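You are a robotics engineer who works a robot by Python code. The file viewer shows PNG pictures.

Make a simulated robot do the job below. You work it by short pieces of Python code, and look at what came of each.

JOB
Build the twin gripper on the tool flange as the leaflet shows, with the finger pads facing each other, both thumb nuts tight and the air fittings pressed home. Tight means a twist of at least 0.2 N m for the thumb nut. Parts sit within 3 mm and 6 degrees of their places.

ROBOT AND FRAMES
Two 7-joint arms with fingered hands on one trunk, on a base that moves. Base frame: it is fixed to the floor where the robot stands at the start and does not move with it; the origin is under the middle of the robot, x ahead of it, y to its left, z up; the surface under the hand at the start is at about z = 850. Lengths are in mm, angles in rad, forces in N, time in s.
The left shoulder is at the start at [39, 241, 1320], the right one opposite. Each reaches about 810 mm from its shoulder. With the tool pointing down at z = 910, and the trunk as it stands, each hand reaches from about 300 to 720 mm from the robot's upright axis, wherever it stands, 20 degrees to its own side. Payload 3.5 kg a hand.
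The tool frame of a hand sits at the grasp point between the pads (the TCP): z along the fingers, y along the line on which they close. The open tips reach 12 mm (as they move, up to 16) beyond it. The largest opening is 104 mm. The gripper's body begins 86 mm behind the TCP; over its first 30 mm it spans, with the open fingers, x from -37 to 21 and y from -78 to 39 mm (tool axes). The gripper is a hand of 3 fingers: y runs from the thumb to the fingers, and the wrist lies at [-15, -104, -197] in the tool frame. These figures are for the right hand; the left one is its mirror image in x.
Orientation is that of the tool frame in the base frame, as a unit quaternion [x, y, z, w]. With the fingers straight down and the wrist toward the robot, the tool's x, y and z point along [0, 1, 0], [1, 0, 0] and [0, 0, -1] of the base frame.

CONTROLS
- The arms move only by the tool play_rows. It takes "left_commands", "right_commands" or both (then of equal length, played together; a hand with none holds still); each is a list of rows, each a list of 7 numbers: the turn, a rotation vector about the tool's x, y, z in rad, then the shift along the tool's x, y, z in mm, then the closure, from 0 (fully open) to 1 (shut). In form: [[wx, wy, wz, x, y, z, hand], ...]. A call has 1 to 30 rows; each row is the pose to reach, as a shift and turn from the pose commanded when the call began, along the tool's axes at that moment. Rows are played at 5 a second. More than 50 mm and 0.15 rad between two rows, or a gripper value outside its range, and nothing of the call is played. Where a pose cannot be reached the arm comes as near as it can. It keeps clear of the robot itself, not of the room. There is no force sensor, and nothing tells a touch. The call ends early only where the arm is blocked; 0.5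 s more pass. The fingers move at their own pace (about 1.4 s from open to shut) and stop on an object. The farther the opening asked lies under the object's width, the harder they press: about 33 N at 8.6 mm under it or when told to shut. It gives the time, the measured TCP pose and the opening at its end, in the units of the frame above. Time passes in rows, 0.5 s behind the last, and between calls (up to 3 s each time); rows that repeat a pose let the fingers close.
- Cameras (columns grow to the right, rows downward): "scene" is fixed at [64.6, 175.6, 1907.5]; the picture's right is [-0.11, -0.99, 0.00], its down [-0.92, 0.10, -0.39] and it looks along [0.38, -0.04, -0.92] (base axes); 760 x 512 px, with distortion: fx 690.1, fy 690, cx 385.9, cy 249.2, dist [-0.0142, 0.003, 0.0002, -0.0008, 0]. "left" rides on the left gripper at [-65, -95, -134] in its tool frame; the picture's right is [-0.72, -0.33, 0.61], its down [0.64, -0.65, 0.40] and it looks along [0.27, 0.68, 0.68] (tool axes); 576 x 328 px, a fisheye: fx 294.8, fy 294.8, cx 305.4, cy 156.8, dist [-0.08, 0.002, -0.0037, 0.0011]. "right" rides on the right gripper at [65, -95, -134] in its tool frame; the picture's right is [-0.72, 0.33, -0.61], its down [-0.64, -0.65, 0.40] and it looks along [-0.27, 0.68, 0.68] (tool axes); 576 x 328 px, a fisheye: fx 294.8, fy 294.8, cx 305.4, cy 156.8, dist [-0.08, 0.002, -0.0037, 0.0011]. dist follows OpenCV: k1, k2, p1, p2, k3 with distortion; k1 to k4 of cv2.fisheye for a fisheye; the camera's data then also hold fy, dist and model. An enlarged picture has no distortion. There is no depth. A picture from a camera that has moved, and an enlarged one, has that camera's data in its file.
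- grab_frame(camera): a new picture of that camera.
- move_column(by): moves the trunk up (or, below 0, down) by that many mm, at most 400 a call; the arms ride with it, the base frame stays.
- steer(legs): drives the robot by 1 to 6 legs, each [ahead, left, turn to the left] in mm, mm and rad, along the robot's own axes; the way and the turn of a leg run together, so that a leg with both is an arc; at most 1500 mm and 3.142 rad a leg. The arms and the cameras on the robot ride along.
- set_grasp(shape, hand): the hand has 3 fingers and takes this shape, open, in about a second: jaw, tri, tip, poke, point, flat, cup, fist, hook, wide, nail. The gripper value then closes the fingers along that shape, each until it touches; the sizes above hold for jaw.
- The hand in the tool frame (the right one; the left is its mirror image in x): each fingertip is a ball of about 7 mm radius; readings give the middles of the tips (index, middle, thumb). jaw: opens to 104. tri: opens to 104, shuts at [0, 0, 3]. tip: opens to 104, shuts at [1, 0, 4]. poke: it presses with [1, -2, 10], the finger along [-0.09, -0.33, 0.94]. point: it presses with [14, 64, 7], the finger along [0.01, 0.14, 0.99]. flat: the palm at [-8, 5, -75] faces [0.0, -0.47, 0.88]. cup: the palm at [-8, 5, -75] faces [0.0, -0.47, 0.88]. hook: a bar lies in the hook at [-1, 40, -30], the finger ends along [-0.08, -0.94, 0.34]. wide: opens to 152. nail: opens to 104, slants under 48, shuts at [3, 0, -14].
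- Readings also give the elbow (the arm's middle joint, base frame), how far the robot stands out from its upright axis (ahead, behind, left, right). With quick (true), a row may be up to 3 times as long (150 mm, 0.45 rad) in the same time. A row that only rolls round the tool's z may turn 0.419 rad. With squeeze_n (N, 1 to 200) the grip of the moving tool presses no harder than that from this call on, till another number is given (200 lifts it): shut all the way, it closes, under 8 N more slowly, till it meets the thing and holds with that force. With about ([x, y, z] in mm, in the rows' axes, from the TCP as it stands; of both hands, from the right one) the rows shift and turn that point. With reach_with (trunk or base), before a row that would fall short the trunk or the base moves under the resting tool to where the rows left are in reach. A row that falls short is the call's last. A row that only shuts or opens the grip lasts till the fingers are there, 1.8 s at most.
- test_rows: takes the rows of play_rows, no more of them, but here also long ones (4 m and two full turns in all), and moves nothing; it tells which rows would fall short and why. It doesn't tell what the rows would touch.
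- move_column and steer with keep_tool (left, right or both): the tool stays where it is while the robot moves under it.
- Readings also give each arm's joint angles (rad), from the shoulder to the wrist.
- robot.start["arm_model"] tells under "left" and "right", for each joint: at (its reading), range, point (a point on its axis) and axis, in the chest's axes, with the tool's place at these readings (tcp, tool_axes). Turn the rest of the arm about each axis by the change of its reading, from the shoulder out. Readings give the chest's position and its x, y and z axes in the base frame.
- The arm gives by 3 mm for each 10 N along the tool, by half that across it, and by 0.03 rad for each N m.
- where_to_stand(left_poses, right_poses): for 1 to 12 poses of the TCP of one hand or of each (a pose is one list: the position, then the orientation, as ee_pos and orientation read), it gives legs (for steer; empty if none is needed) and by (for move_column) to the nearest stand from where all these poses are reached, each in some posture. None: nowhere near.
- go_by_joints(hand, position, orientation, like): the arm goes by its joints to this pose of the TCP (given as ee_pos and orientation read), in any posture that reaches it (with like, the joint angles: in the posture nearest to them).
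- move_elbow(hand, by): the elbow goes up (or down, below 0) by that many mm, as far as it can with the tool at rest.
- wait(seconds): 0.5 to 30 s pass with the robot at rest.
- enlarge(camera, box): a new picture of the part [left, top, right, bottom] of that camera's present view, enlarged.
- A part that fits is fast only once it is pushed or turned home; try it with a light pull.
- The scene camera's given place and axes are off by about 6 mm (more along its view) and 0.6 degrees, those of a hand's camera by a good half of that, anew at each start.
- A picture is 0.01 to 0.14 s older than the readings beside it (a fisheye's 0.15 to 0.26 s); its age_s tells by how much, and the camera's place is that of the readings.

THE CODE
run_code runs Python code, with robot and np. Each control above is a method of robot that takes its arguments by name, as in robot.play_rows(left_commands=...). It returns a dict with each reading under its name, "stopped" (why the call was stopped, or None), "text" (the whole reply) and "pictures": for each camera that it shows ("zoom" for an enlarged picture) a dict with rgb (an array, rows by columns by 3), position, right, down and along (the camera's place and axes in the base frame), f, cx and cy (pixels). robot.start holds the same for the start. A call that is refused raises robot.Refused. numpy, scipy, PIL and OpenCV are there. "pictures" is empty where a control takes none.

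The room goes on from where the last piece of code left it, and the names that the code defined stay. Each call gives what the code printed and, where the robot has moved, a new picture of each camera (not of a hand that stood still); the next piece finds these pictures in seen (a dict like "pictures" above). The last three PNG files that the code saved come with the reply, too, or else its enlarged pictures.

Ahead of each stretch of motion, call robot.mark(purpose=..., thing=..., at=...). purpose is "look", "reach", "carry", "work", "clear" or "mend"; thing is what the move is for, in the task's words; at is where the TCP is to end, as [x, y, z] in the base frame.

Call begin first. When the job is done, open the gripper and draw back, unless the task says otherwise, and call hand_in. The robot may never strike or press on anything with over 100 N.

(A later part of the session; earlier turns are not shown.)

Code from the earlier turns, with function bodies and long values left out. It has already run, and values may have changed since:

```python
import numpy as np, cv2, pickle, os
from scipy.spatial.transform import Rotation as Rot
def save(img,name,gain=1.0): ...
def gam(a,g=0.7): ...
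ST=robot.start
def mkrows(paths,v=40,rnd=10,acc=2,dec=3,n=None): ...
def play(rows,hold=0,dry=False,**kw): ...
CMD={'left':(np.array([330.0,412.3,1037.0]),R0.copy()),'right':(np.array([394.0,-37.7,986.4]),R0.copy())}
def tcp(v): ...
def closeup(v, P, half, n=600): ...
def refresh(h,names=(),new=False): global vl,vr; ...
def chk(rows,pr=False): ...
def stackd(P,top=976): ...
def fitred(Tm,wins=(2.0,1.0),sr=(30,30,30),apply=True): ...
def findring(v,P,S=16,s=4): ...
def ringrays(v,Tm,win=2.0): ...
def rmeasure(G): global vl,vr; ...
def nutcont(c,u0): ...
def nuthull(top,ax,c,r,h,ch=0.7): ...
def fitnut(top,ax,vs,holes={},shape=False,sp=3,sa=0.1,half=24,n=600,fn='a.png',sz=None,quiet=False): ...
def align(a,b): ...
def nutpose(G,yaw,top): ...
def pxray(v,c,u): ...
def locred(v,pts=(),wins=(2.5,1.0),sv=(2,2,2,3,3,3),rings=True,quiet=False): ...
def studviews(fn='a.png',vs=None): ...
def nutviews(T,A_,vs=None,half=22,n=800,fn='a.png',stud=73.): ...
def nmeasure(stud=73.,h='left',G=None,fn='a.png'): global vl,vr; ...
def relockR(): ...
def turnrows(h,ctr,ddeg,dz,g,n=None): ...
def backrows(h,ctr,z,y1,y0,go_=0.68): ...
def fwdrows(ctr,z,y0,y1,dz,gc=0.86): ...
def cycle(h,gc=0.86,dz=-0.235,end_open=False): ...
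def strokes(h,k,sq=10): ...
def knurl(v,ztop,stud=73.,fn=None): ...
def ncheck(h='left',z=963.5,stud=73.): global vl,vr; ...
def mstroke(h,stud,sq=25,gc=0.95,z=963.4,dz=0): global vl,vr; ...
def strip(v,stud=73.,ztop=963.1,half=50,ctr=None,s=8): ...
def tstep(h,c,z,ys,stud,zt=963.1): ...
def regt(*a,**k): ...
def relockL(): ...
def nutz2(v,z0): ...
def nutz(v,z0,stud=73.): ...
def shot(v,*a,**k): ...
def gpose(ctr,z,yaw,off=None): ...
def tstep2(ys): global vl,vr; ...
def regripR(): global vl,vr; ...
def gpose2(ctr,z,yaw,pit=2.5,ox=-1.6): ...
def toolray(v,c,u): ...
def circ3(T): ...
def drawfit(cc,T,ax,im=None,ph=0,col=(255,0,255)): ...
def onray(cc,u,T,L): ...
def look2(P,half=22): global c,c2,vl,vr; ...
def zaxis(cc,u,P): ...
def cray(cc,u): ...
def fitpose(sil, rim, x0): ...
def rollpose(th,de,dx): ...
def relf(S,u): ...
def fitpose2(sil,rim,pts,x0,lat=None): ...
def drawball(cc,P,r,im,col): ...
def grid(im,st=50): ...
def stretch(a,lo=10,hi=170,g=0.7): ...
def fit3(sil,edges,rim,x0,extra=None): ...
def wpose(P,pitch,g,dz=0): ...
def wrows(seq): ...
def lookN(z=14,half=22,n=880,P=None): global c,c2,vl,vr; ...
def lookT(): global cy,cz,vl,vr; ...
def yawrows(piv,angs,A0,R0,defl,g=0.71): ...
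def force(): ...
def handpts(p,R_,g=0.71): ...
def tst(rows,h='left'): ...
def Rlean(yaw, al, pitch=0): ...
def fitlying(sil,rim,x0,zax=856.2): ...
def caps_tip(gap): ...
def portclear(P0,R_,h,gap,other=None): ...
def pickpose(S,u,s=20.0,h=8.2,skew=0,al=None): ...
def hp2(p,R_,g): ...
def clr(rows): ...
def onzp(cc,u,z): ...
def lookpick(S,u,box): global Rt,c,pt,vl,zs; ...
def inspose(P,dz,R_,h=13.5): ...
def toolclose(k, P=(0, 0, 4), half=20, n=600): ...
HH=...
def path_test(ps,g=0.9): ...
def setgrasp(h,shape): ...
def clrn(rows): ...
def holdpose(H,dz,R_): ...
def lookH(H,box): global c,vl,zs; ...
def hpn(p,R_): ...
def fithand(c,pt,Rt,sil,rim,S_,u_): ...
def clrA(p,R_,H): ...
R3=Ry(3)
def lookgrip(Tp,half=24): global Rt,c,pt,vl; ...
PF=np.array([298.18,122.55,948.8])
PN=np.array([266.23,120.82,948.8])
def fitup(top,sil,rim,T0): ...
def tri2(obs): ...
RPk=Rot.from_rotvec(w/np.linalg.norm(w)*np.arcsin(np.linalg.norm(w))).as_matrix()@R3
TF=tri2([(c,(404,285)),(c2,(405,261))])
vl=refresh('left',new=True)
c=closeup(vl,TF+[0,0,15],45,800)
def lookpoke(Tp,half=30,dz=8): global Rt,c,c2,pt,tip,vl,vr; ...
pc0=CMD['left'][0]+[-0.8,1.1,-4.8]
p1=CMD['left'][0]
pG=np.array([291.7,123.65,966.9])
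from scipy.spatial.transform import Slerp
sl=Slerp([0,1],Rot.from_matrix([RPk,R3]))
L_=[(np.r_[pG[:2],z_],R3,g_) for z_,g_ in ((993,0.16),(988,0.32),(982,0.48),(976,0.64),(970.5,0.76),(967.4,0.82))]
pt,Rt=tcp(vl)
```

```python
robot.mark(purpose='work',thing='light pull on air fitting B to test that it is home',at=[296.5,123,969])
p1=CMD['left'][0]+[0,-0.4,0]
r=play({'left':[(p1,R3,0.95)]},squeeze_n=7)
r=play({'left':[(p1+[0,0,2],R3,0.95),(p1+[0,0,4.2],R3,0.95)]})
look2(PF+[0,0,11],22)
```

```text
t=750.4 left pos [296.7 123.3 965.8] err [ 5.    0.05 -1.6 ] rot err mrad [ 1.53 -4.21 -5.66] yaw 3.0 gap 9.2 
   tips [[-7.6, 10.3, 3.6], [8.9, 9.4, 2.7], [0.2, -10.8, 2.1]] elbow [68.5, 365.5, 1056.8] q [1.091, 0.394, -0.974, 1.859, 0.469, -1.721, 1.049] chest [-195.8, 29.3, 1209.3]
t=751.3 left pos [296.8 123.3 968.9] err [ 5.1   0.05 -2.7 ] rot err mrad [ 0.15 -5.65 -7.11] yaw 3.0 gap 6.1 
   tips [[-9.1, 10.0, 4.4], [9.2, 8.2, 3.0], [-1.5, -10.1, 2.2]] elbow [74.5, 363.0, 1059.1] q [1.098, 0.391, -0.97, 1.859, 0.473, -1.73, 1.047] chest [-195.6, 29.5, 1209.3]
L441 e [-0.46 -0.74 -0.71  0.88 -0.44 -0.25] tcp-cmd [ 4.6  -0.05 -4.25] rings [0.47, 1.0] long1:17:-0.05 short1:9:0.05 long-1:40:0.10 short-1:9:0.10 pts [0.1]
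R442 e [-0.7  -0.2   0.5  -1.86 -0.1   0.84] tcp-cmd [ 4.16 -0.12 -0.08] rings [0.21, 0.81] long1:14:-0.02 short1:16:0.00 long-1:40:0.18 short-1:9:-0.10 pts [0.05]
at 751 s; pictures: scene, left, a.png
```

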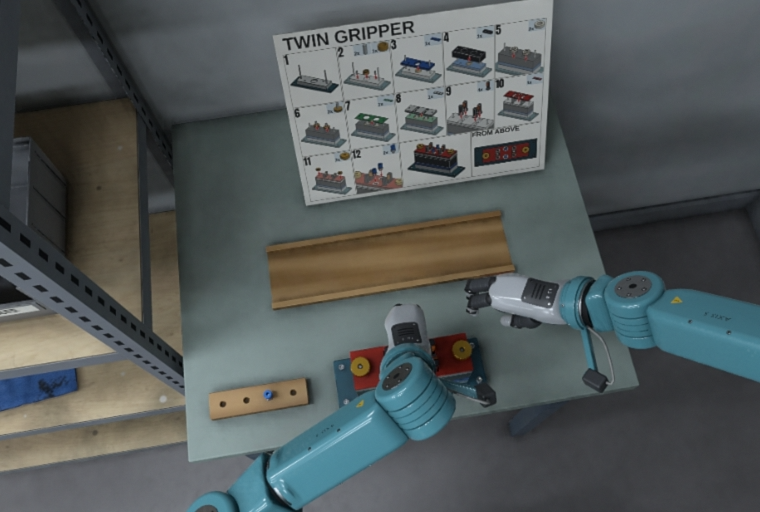

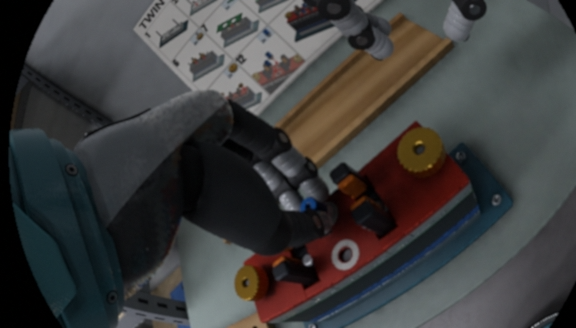

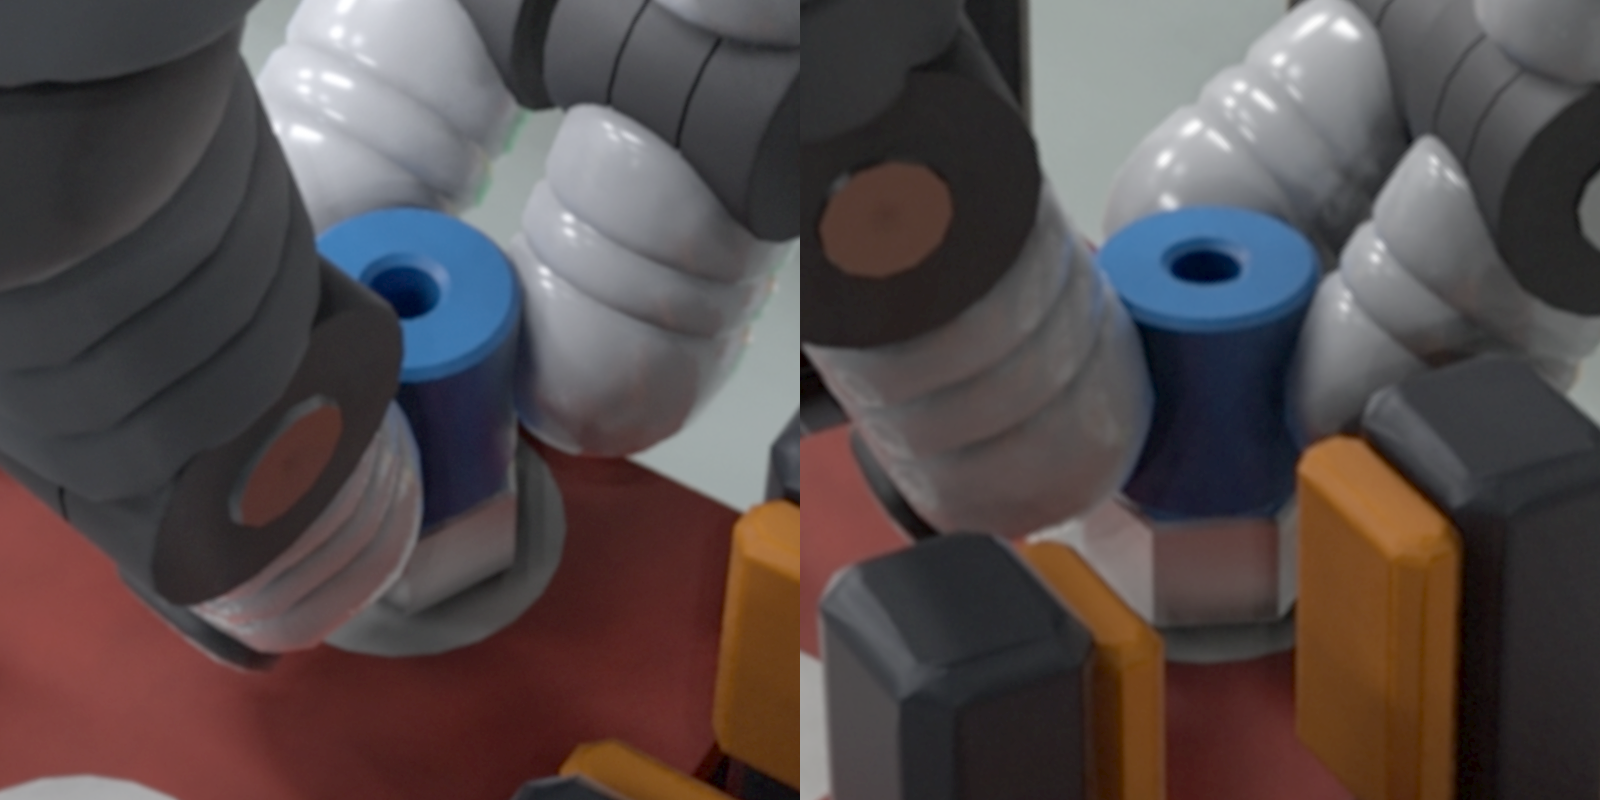

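```python
TA=HH[2]+[0,0,20]
offL=np.array([6.9,0.4,-1.7])
pk=TA+[0.6,0,0]-R3@np.array([0,1.7,-2.5])-offL; print(pk)
p1=CMD['left'][0]
robot.mark(purpose='clear',thing='air fitting B, pressed home',at=[296,123,998])
r=play({'left':[(p1+[0,0,-1.5],R3,0.83)]})
robot.mark(purpose='reach',thing='air fitting A in its holder',at=list(np.round(pk+offL,1)))
rows=mkrows({'left':[(np.r_[p1[:2],1003.],R3,0.8),(np.array([276,222,1003.]),R3,0.78),(np.r_[pk[:2],935.],R3,0.78),(pk,R3,0.78)]},v=26,rnd=16,acc=2,dec=4)
L_=rows['left']; print([tuple(int(x) for x in np.round(p)) for p,_,_ in L_], chk(L_))
print(tst(L_)[:100])
```

```text
[263.   338.51 882.7 ]
t=752.1 left pos [297.2 122.  967.3] err [ 5.5  -1.25 -2.8 ] rot err mrad [-1.3  -4.28 -7.11] yaw 3.0 gap 10.8 
   tips [[-8.8, 12.8, 3.8], [8.8, 11.3, 3.6], [0.2, -11.9, 2.8]] elbow [70.7, 363.0, 1059.3] q [1.096, 0.391, -0.972, 1.857, 0.473, -1.728, 1.047] chest [-195.7, 29.3, 1209.2]
[(292, 124, 976), (291, 126, 992), (289, 141, 1002), (285, 164, 1003), (281, 188, 1003), (278, 212, 1002), (275, 235, 995), (272, 256, 983), (270, 277, 971), (267, 299, 958), (265, 319, 946), (263, 334, 930), (263, 338, 910), (263, 338, 895), (263, 339, 886), (263, 339, 883)] (16, np.float64(343.0), np.float64(388.0), np.float64(184.0), np.float64(274.0))
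every row is in reach
left fingertips at the last pose, as now bent (base frame): [[284.0, 330.0, 87
at 752 s; pictures: scene, left
```

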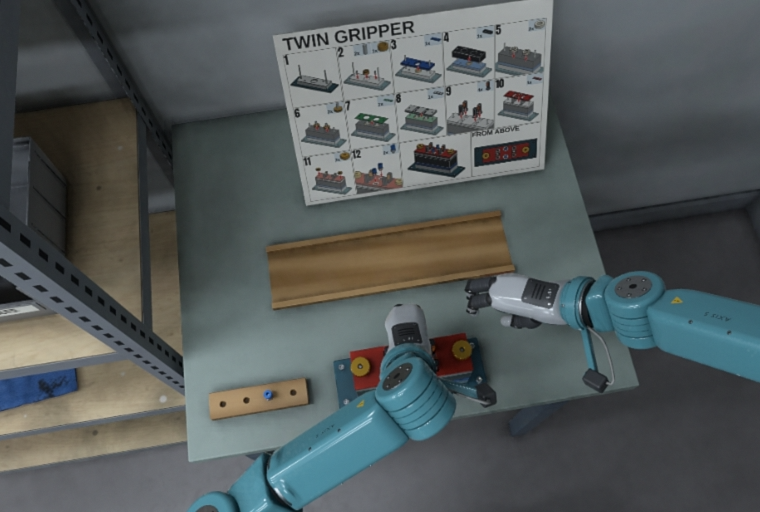

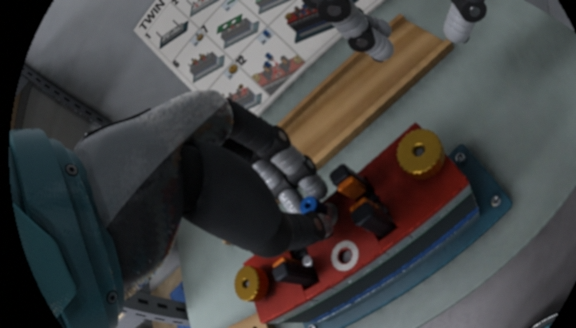

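```python
L_.insert(0,(CMD['left'][0]+[0,0,1.5],R3,0.82))
r=play({'left':L_})
lookgrip(TA)
```

```text
t=755.9 left pos [269.7 338.  879.1] err [ 6.7  -0.51 -3.6 ] rot err mrad [-1.3  -4.28 -7.11] yaw 3.0 gap 22.8 
   tips [[-9.1, 18.1, 4.2], [8.2, 18.1, 4.5], [-0.3, -19.3, 2.9]] elbow [-63.6, 510.0, 1060.1] q [0.658, 0.986, -0.712, 1.96, 0.613, -1.208, 0.824] chest [-195.8, 29.3, 1209.3]
[268.74 337.4  879.29] [ 5.74 -1.11 -3.41]
top in tool [ 1.5   2.34 -4.21]
at 756 s; pictures: scene, left, a.png
```

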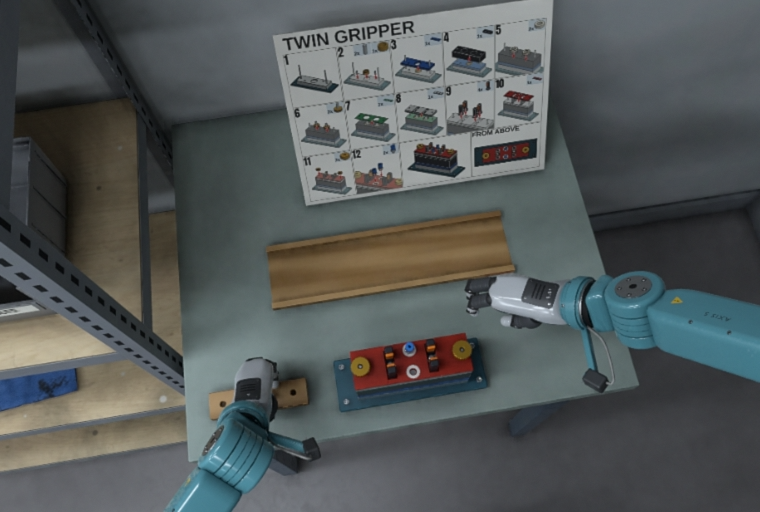

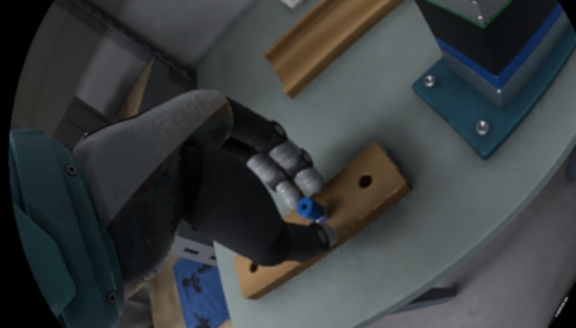

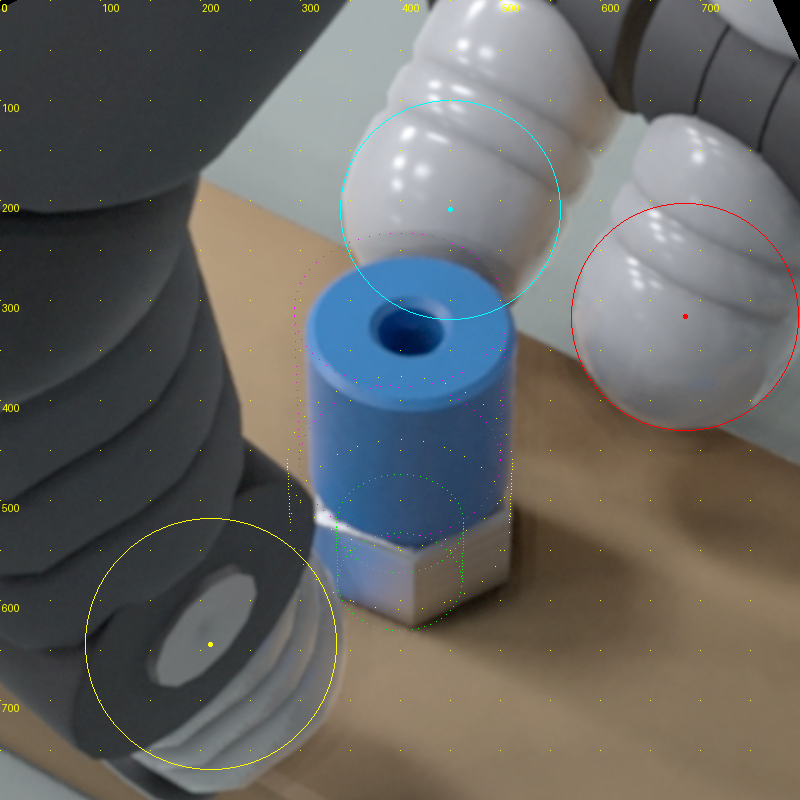

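```python
for z_ in (883.5,882.5,881.5):
    Tm=onzp(c,(410,326),z_); print(z_,Rt.T@(Tm-pt))
vr=refresh('right'); locred(vr,wins=(2,1.0))
c2=closeup(vr,TA-[0,0,4],30,800); im=drawfit(c2,TA,[0,0,-1])
for tp,col in zip(ST['left_fingertips'],((255,0,0),(0,255,255),(255,255,0))): im=drawball(c2,pt+Rt@np.array(tp),7,im,col)
save(grid(im),'a.png')
```

```text
883.5 [ 0.24  1.5  -4.21]
882.5 [ 0.76  2.27 -3.21]
881.5 [ 1.27  3.05 -2.2 ]
R444 e [-0.79 -0.06  0.53 -1.84  0.09  0.87] tcp-cmd [ 3.96 -0.15 -0.04] rings [0.32, 0.81] long1:19:0.00 short1:16:-0.05 long-1:39:0.00 short-1:12:-0.05 pts [0.09]
at 756 s; pictures: a.png
```

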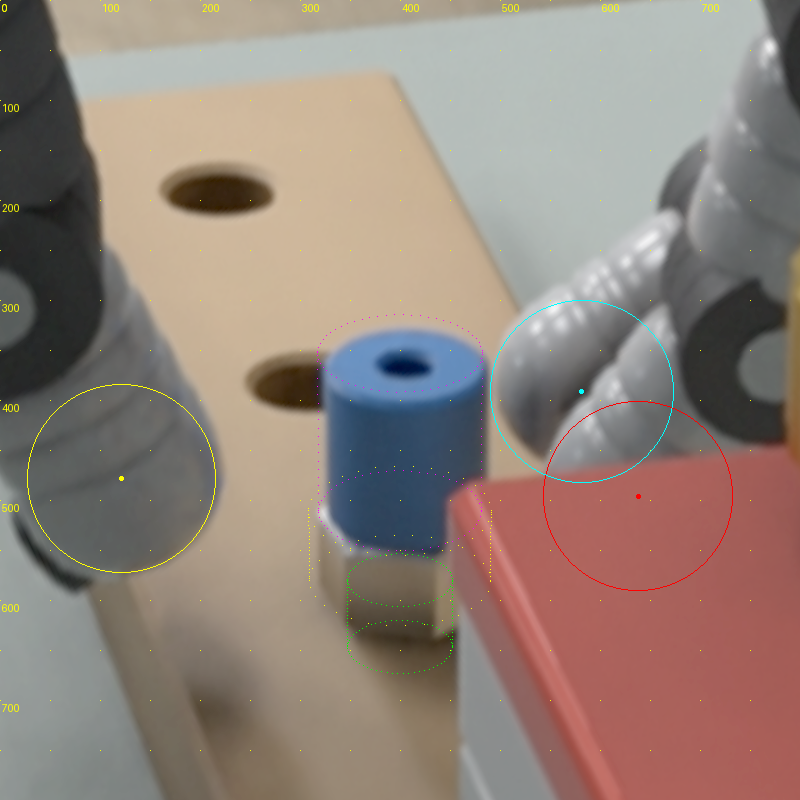

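```python
p1=CMD['left'][0]+[0.4,1.0,0.5]
r=play({'left':[(p1,R3,0.86),(p1,R3,0.95)]},squeeze_n=7)
robot.mark(purpose='carry',thing='air fitting A, into the near port of the red cover',at=[264,121,966])
r=play({'left':[(p1+[0,0,dz],R3,0.95) for dz in (0,2,6,13,22)]})
vl=refresh('left',new=True); vr=refresh('right')
P_=TA+[0,0,22-11]
c=closeup(vl,P_,20,700); c2=closeup(vr,P_,20,700)
save(np.hstack([np.array(grid(gam(c['rgb'],0.6))),np.array(grid(gam(c2['rgb'],0.6)))]),'a.png')
```

```text
t=757.6 left pos [270.6 337.9 880.5] err [ 7.2  -1.61 -2.7 ] rot err mrad [-1.3  -4.28 -7.11] yaw 3.0 gap 8.6 
   tips [[-7.7, 10.3, 3.9], [8.0, 9.3, 4.5], [-0.8, -11.7, 2.4]] elbow [-63.8, 511.3, 1061.3] q [0.658, 0.988, -0.71, 1.962, 0.616, -1.206, 0.822] chest [-195.8, 29.3, 1209.3]
t=759.0 left pos [269.9 338.1 902.6] err [ 6.5  -1.41 -2.6 ] rot err mrad [-1.23 -7.1  -7.11] yaw 3.0 gap 6.9 
   tips [[-8.9, 9.2, 3.4], [9.2, 7.9, 3.9], [1.1, -9.4, 2.3]] elbow [-58.0, 514.9, 1073.4] q [0.71, 1.014, -0.716, 1.988, 0.665, -1.244, 0.826] chest [-196.4, 29.5, 1210.1]
at 759 s; pictures: scene, left, a.png
```

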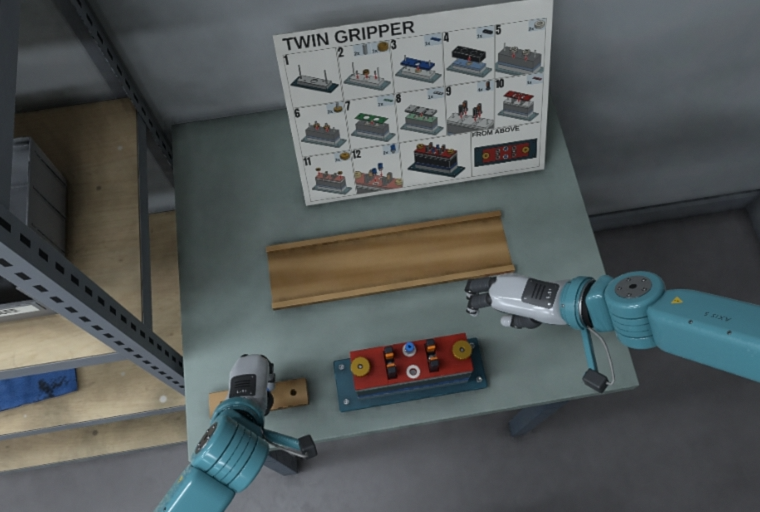

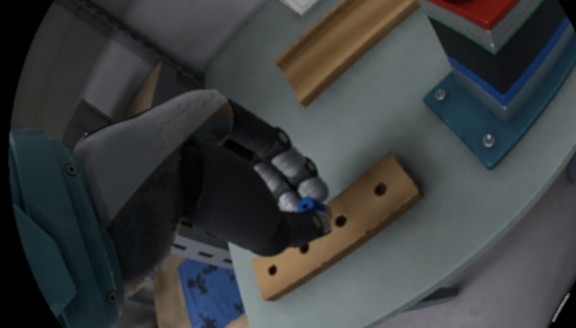

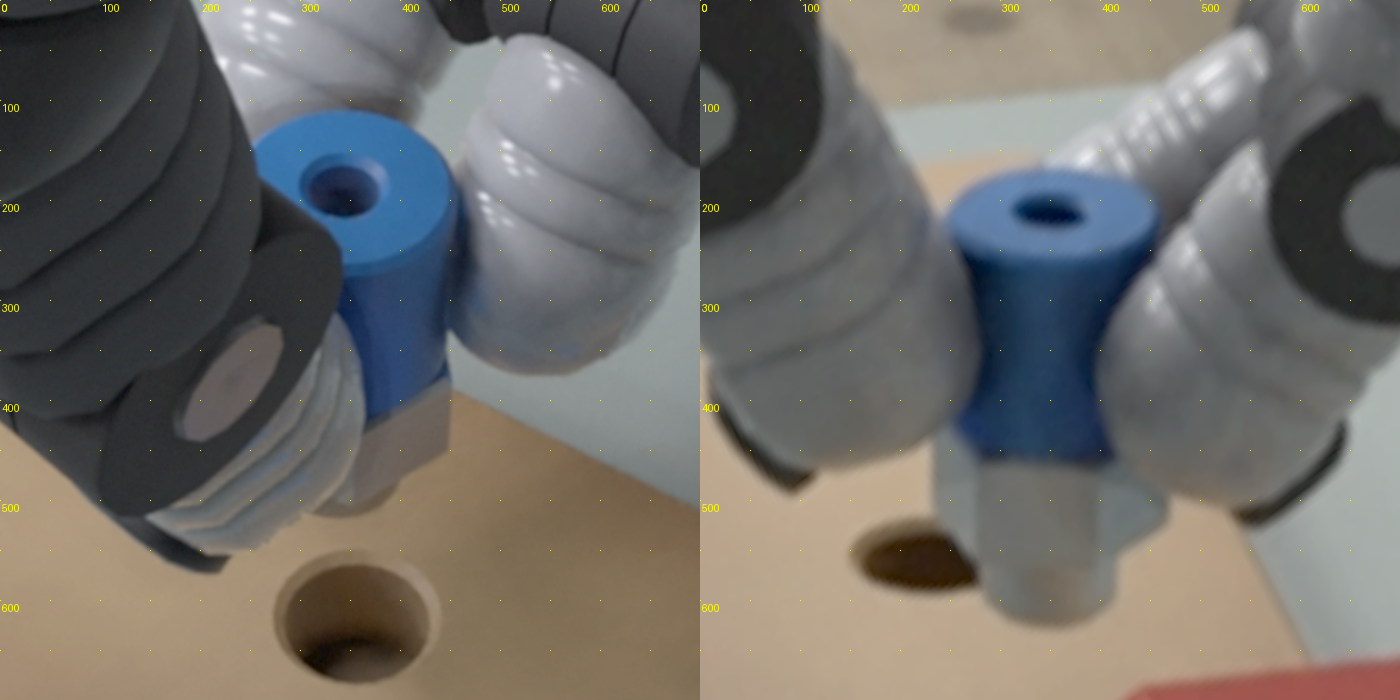

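```python
pN=np.array([259.6,121.9,983.6])
rows=mkrows({'left':[(np.array([263,312,975.]),R3,0.95),(np.array([261,215,1014.]),R3,0.95),(np.r_[pN[:2],1014.],R3,0.95),(pN,R3,0.95)]},v=20,rnd=14,acc=3,dec=4)
L_=rows['left']; print(len(L_),chk(L_)); print([tuple(int(x) for x in np.round(p)) for p,_,_ in L_])
t_=tst(L_); print(t_[:60])
if t_.startswith('every row'):
    r=play(rows)
    look2(PN+[0,0,16],24)
```

```text
19 (19, np.float64(333.0), np.float64(359.0), np.float64(184.0), np.float64(286.0))
[(263, 338, 908), (263, 335, 917), (263, 329, 932), (263, 321, 951), (263, 313, 967), (263, 299, 979), (262, 282, 987), (262, 264, 994), (262, 246, 1002), (261, 227, 1009), (261, 209, 1013), (261, 189, 1014), (260, 170, 1014), (260, 150, 1014), (260, 133, 1012), (260, 124, 1003), (260, 122, 993), (260, 122, 986), (260, 122, 984)]
every row is in reach
left fingertips at the last pose, as n
t=763.2 left pos [265.9 122.6 981.2] err [ 6.3  0.7 -2.4] rot err mrad [ 1.52 -4.2  -4.28] yaw 3.0 gap 6.9 
   tips [[-8.9, 8.8, 3.0], [9.2, 7.9, 3.9], [1.1, -9.4, 2.3]] elbow [69.3, 369.6, 1057.0] q [1.089, 0.41, -0.97, 1.993, 0.49, -1.829, 1.105] chest [-196.4, 29.5, 1210.4]
L447 e [-0.28 -0.84  0.68 -0.52 -1.3   1.24] tcp-cmd [ 5.28 -0.08 -0.88] rings [0.53, 0.74] long1:16:-0.10 short1:9:-0.05 long-1:40:-0.10 short-1:6:0.00 pts [0.07]
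R448 e [-0.86 -0.26  0.7  -1.68 -0.3   1.14] tcp-cmd [ 3.91 -0.3   0.09] rings [0.27, 0.79] long1:15:-0.05 short1:16:0.00 long-1:40:0.18 short-1:7:-0.15 pts [0.05]
at 763 s; pictures: scene, left, a.png
```

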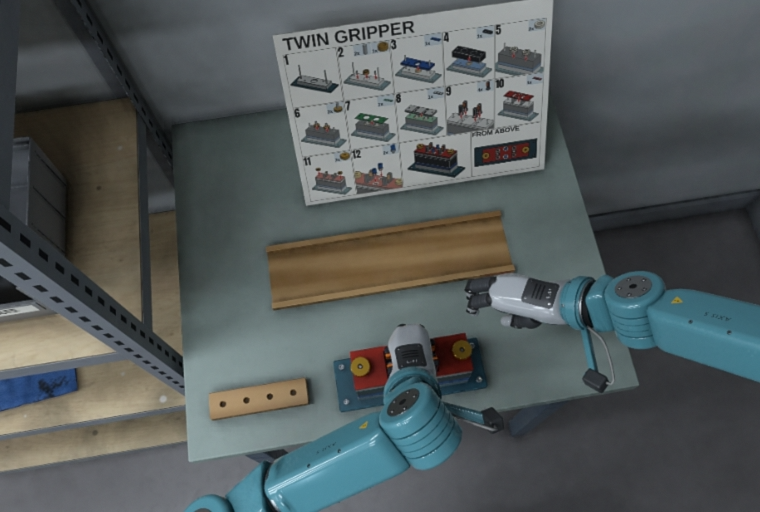

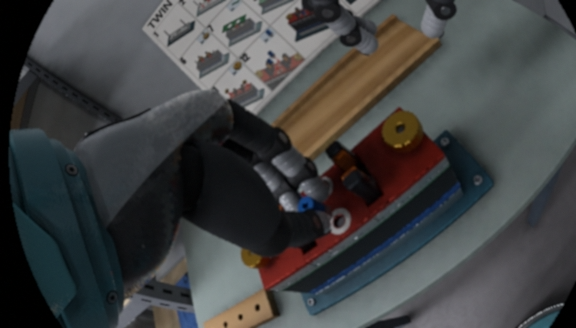

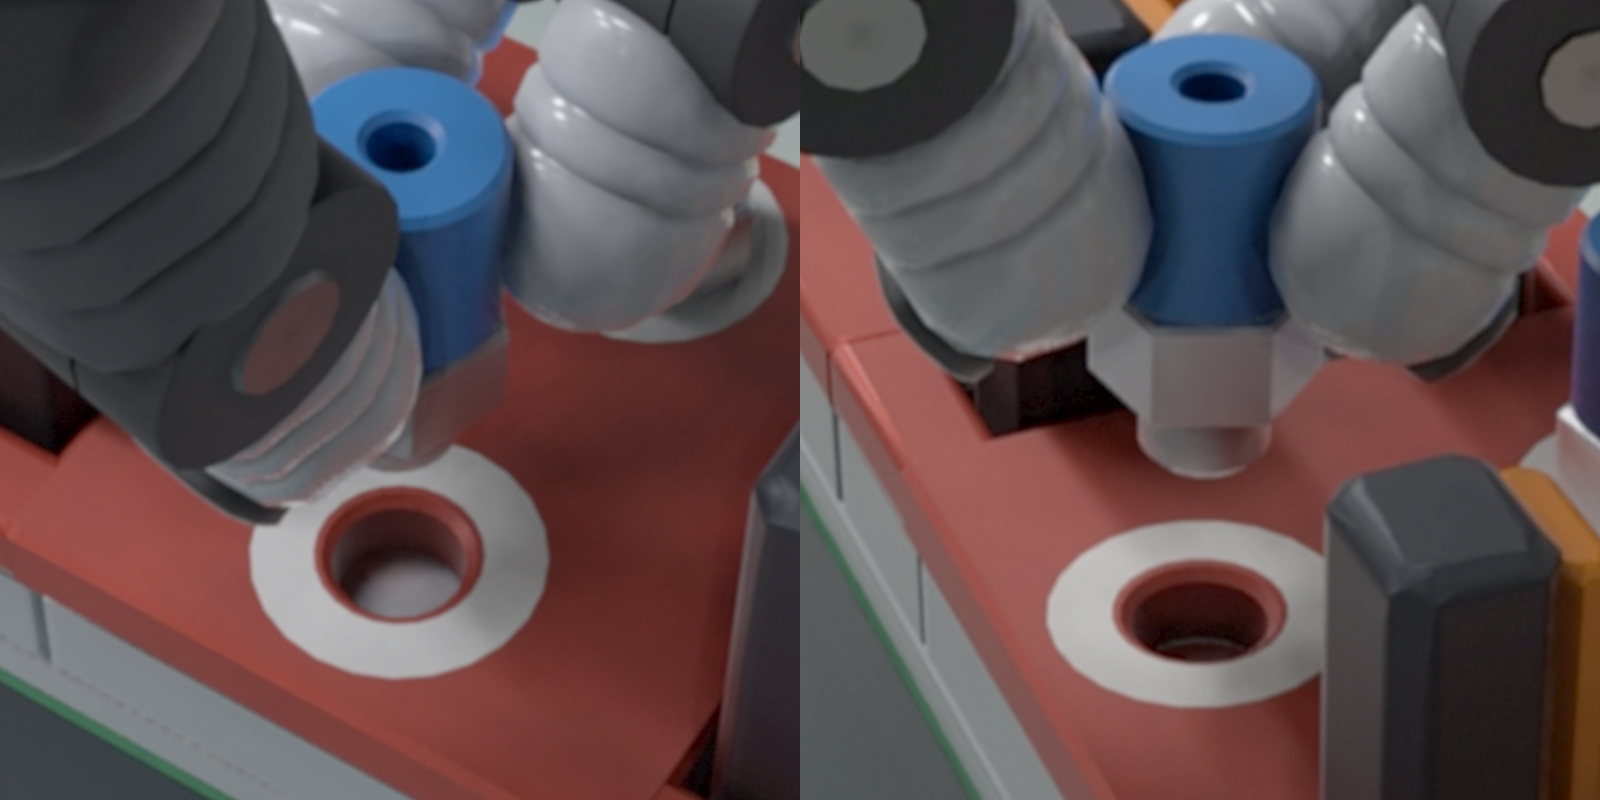

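```python
Tt,ax=fitup([(c,(401,141)),(c2,(413,81))],[(c2,(337,432),4),(c2,(472,432),4),(c,(500,320),6.05)],[(c2,(403,477),25.5,3.2),(c,(403,471),24.7,4)],PN+[0,0,36])
print(Tt+25.5*ax-PN, Tt-PN, onzp(c,(399,556),948.8)-PN,onzp(c2,(400,611),948.8)-PN)
cc=closeup(vr,(PN+PF)/2+[0,0,25],36,800); c1=closeup(vl,(PN+PF)/2+[0,0,25],36,800)
save(np.hstack([np.array(grid(gam(c1['rgb'],0.6))),np.array(grid(gam(cc['rgb'],0.6)))]),'a.png')
```

```text
[-0.02  0.03 -0.    0.04 -0.02 -0.01  0.1   0.08  0.    0.06  0.06]
top [267.24 121.48 986.26] tilt deg [-0.97  0.47] spigot [266.81 121.68 960.77]
[ 0.58  0.86 11.97] [ 1.01  0.66 37.46] [-0.05  0.04  0.  ] [0.04 0.1  0.  ]
at 763 s; pictures: a.png
```

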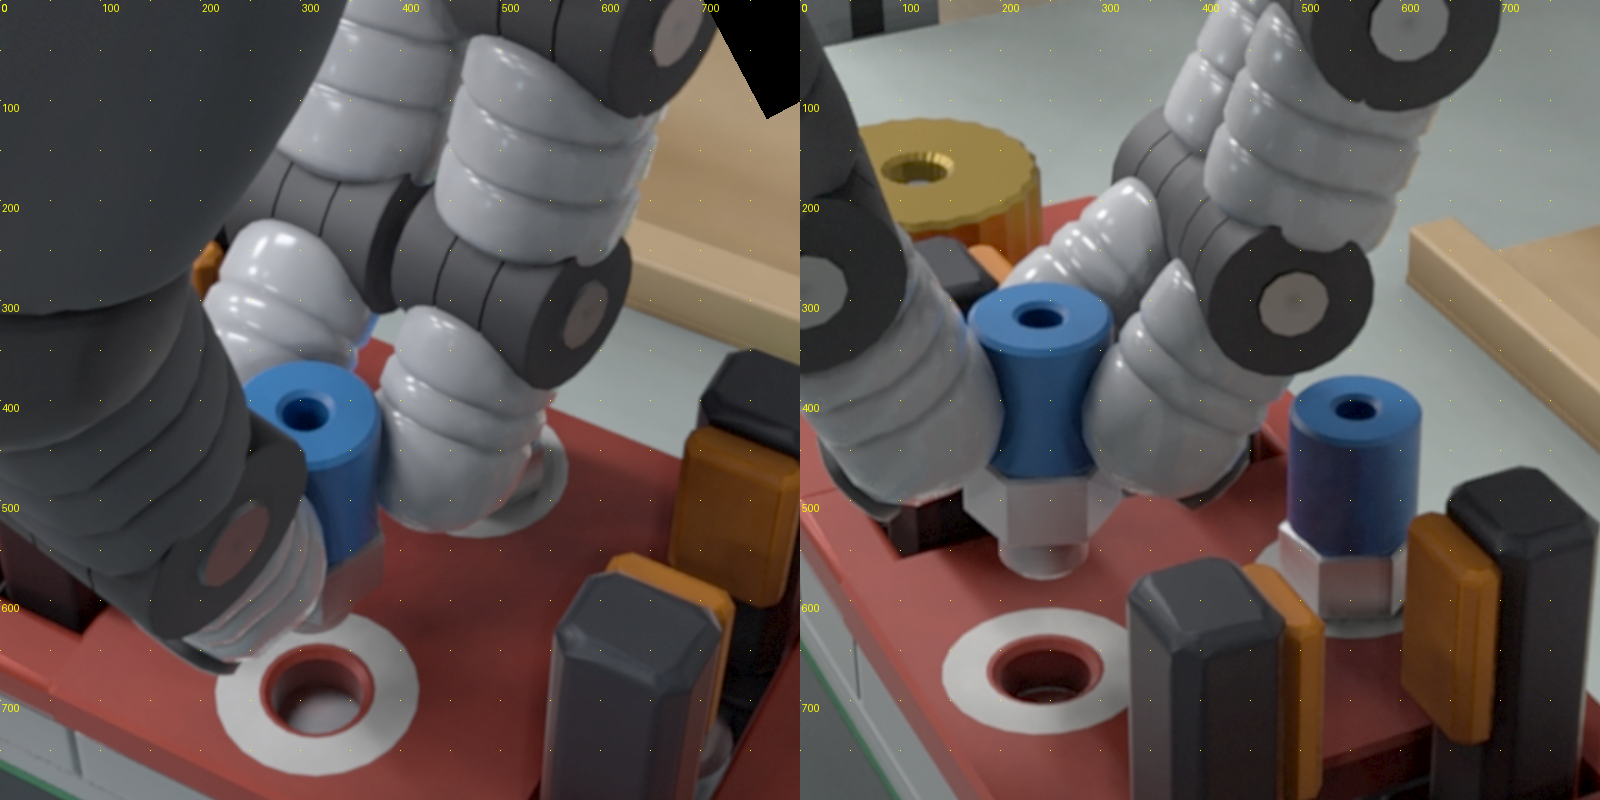

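```python
J=tri2([(c1,(586,315)),(cc,(493,304))]); print(J-Tt, R3.T@(J-Tt))
Jf=R3.T@(J-Tt)  # tool axes, from A's top
Bt=R3.T@(TF-(PN+[0,0,20]))
print('B top rel',Bt)
# distance of B's rim from the joint's roller (axis along tool x, radius 7.2, from x=-2 to the outer face)
t=np.linspace(0,2*np.pi,360); rim=Bt+np.c_[6.15*np.cos(t),6.15*np.sin(t),0*t]
for dy in (0,2,4):
    d=np.hypot(rim[:,1]-(Jf[1]+dy),rim[:,2]-Jf[2])-7.2; m=np.abs(rim[:,0])>1.5
    print(dy,d[m].min().round(1))
```

```text
[ 15.87 -17.     6.45] [-17.81  14.95  -6.45]
B top rel [-0.01 32.28  0.03]
0 5.9
2 4.2
4 2.6
at 763 s; pictures: none, as the robot has not moved
```

```python
p1=CMD['left'][0]+[-0.8,-0.8,0]
r=play({'left':[(p1+[0,0,-dz],R3,0.95) for dz in (4,8.5,11.0)]})
look2(PN+[0,0,11],22)
```

```text
t=764.1 left pos [264.4 121.  969.3] err [ 5.6 -0.1 -3.3] rot err mrad [ 1.52 -4.2  -4.28] yaw 3.0 gap 6.9 
   tips [[-8.9, 8.8, 3.0], [9.2, 7.9, 3.9], [1.1, -9.4, 2.3]] elbow [66.2, 372.0, 1052.0] q [1.066, 0.415, -0.984, 1.99, 0.468, -1.806, 1.11] chest [-196.4, 29.5, 1210.4]
L449 e [-0.19  0.26  1.94 -1.12 -1.64  1.32] tcp-cmd [ 5.45 -0.09 -0.99] rings [0.38, 0.51] long1:14:-0.10 short1:9:-0.05 long-1:40:-0.05 short-1:6:0.00 pts []
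R450 e [-0.77 -0.11  0.44 -1.75 -0.65  1.35] tcp-cmd [ 4.02 -0.14 -0.14] rings [0.33, 0.56] long1:17:-0.10 short1:16:0.00 long-1:32:-0.05 short-1:7:-0.25 pts []
at 764 s; pictures: scene, left, a.png
```

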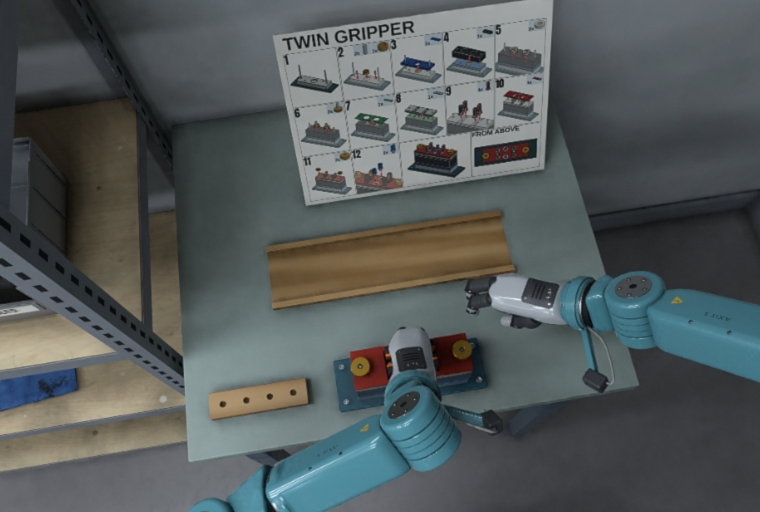

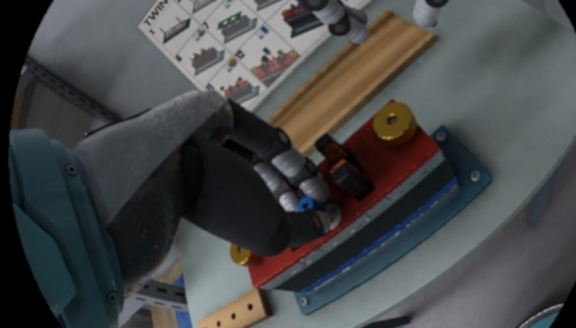

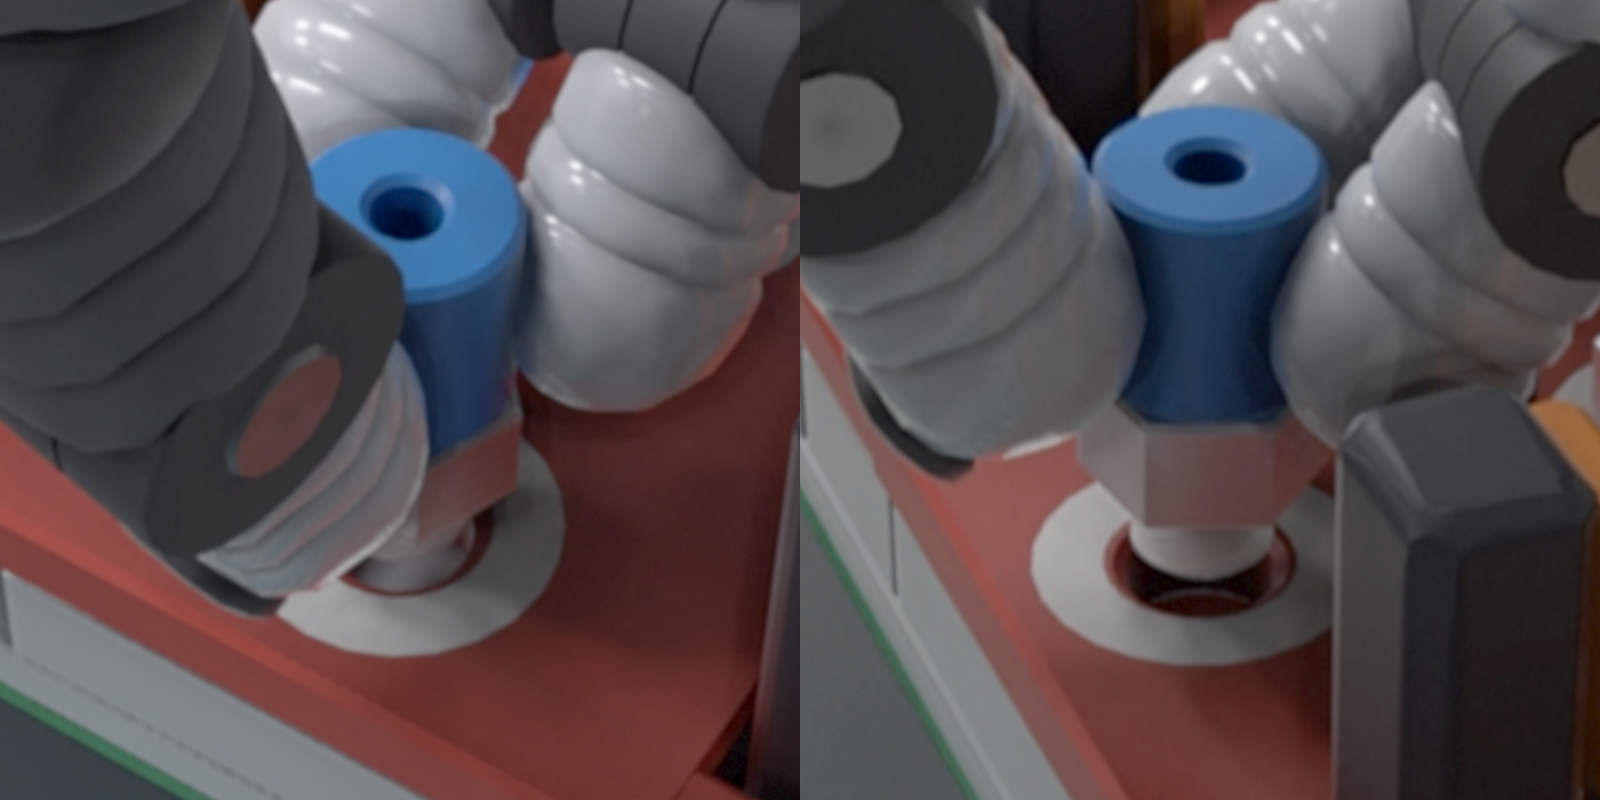

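```python
Tt=tri2([(c,(407,205)),(c2,(409,160))]); print(Tt-PN)
p1=CMD['left'][0]; dzt=Tt[2]-968.7
r=play({'left':[(p1+[-0.2*k,0,-dzt*k],R3,0.95) for k in (0.35,0.7,1.0)]})
look2(PN+[0,0,11],22)
```

```text
[ 0.38 -0.2  26.58]
t=765.2 left pos [263.1 123.  964. ] err [ 4.5   1.9  -1.92] rot err mrad [ 1.6  -7.03 -7.11] yaw 3.0 gap 6.9 
   tips [[-8.9, 8.8, 3.0], [9.2, 7.9, 3.9], [1.1, -9.4, 2.3]] elbow [63.9, 373.5, 1053.2] q [1.054, 0.421, -0.99, 1.99, 0.457, -1.792, 1.112] chest [-196.5, 29.4, 1210.4]
L451 e [ 0.35 -0.46  0.14 -1.09 -0.98  0.66] tcp-cmd [ 5.19  0.54 -1.1 ] rings [0.23, 0.44] long1:14:-0.10 short1:8:-0.07 long-1:40:-0.05 short-1:6:0.00 pts []
R452 e [-0.9  -0.19  0.49 -1.52 -0.59  1.04] tcp-cmd [ 3.82 -0.23 -0.06] rings [0.31, 0.41] long1:17:-0.15 short1:16:0.00 long-1:22:0.05 short-1:7:-0.30 pts []
at 765 s; pictures: scene, left, a.png
```

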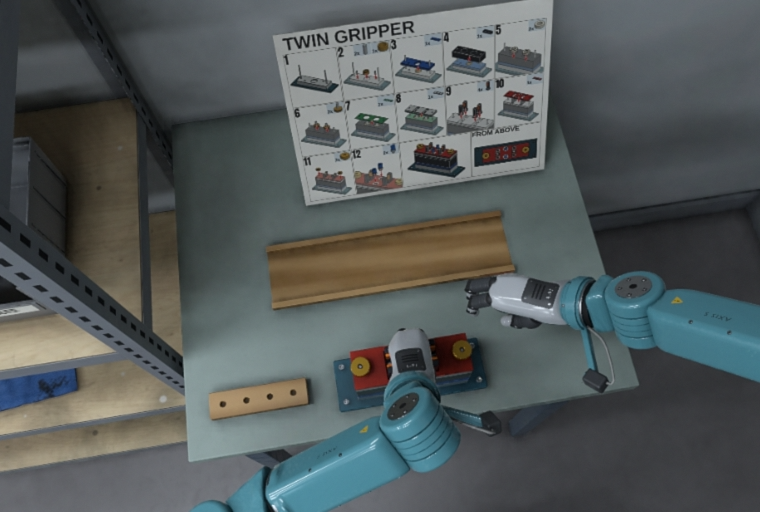

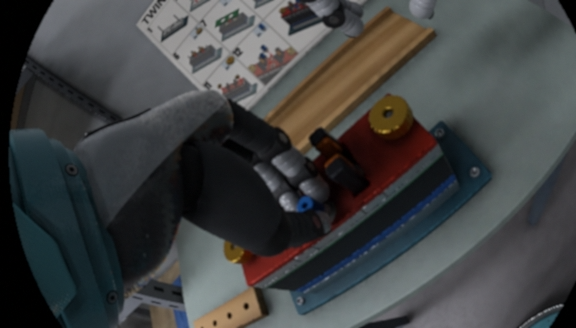

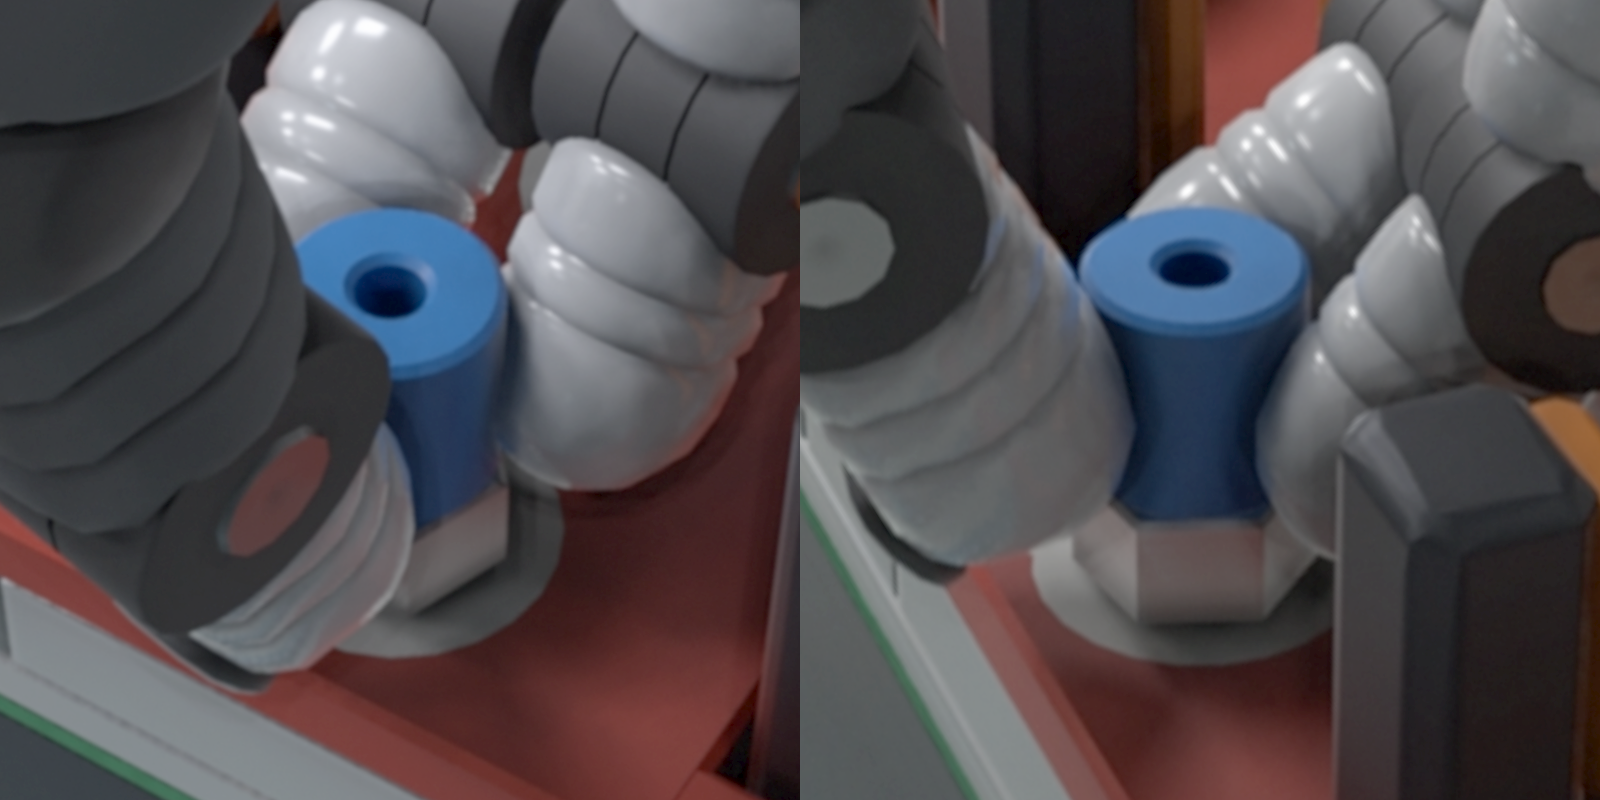

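```python
print(tri2([(c,(390,285)),(c2,(394,263))])-PN)
pGN=CMD['left'][0].copy()
robot.mark(purpose='clear',thing='air fitting A, set in the near port',at=[265,121,1000])
r=play({'left':[(pGN,R3,0.85)]})
look2(PN+[0,0,11],22)
```

```text
[-0.06  0.64 19.76]
t=766.6 left pos [264.3 122.3 963.8] err [ 5.7   1.2  -2.12] rot err mrad [-1.3  -4.28 -7.11] yaw 3.0 gap 16.4 
   tips [[-9.7, 14.0, 3.9], [8.5, 14.4, 3.4], [-0.2, -14.8, 2.6]] elbow [60.7, 370.5, 1053.5] q [1.052, 0.421, -0.991, 1.988, 0.457, -1.791, 1.112] chest [-196.4, 29.5, 1210.4]
L453 e [-0.36 -1.06  1.   -0.7  -0.65  0.6 ] tcp-cmd [ 5.19  0.61 -2.44] rings [0.28, 0.48] long1:14:-0.10 short1:8:-0.10 long-1:32:-0.05 short-1:6:0.00 pts []
R454 e [-0.81 -0.15  0.52 -1.88 -0.38  1.22] tcp-cmd [ 3.97 -0.2   0.01] rings [0.27, 0.51] long1:17:-0.15 short1:16:0.00 long-1:22:0.00 short-1:8:-0.25 pts []
at 767 s; pictures: scene, left, a.png
```

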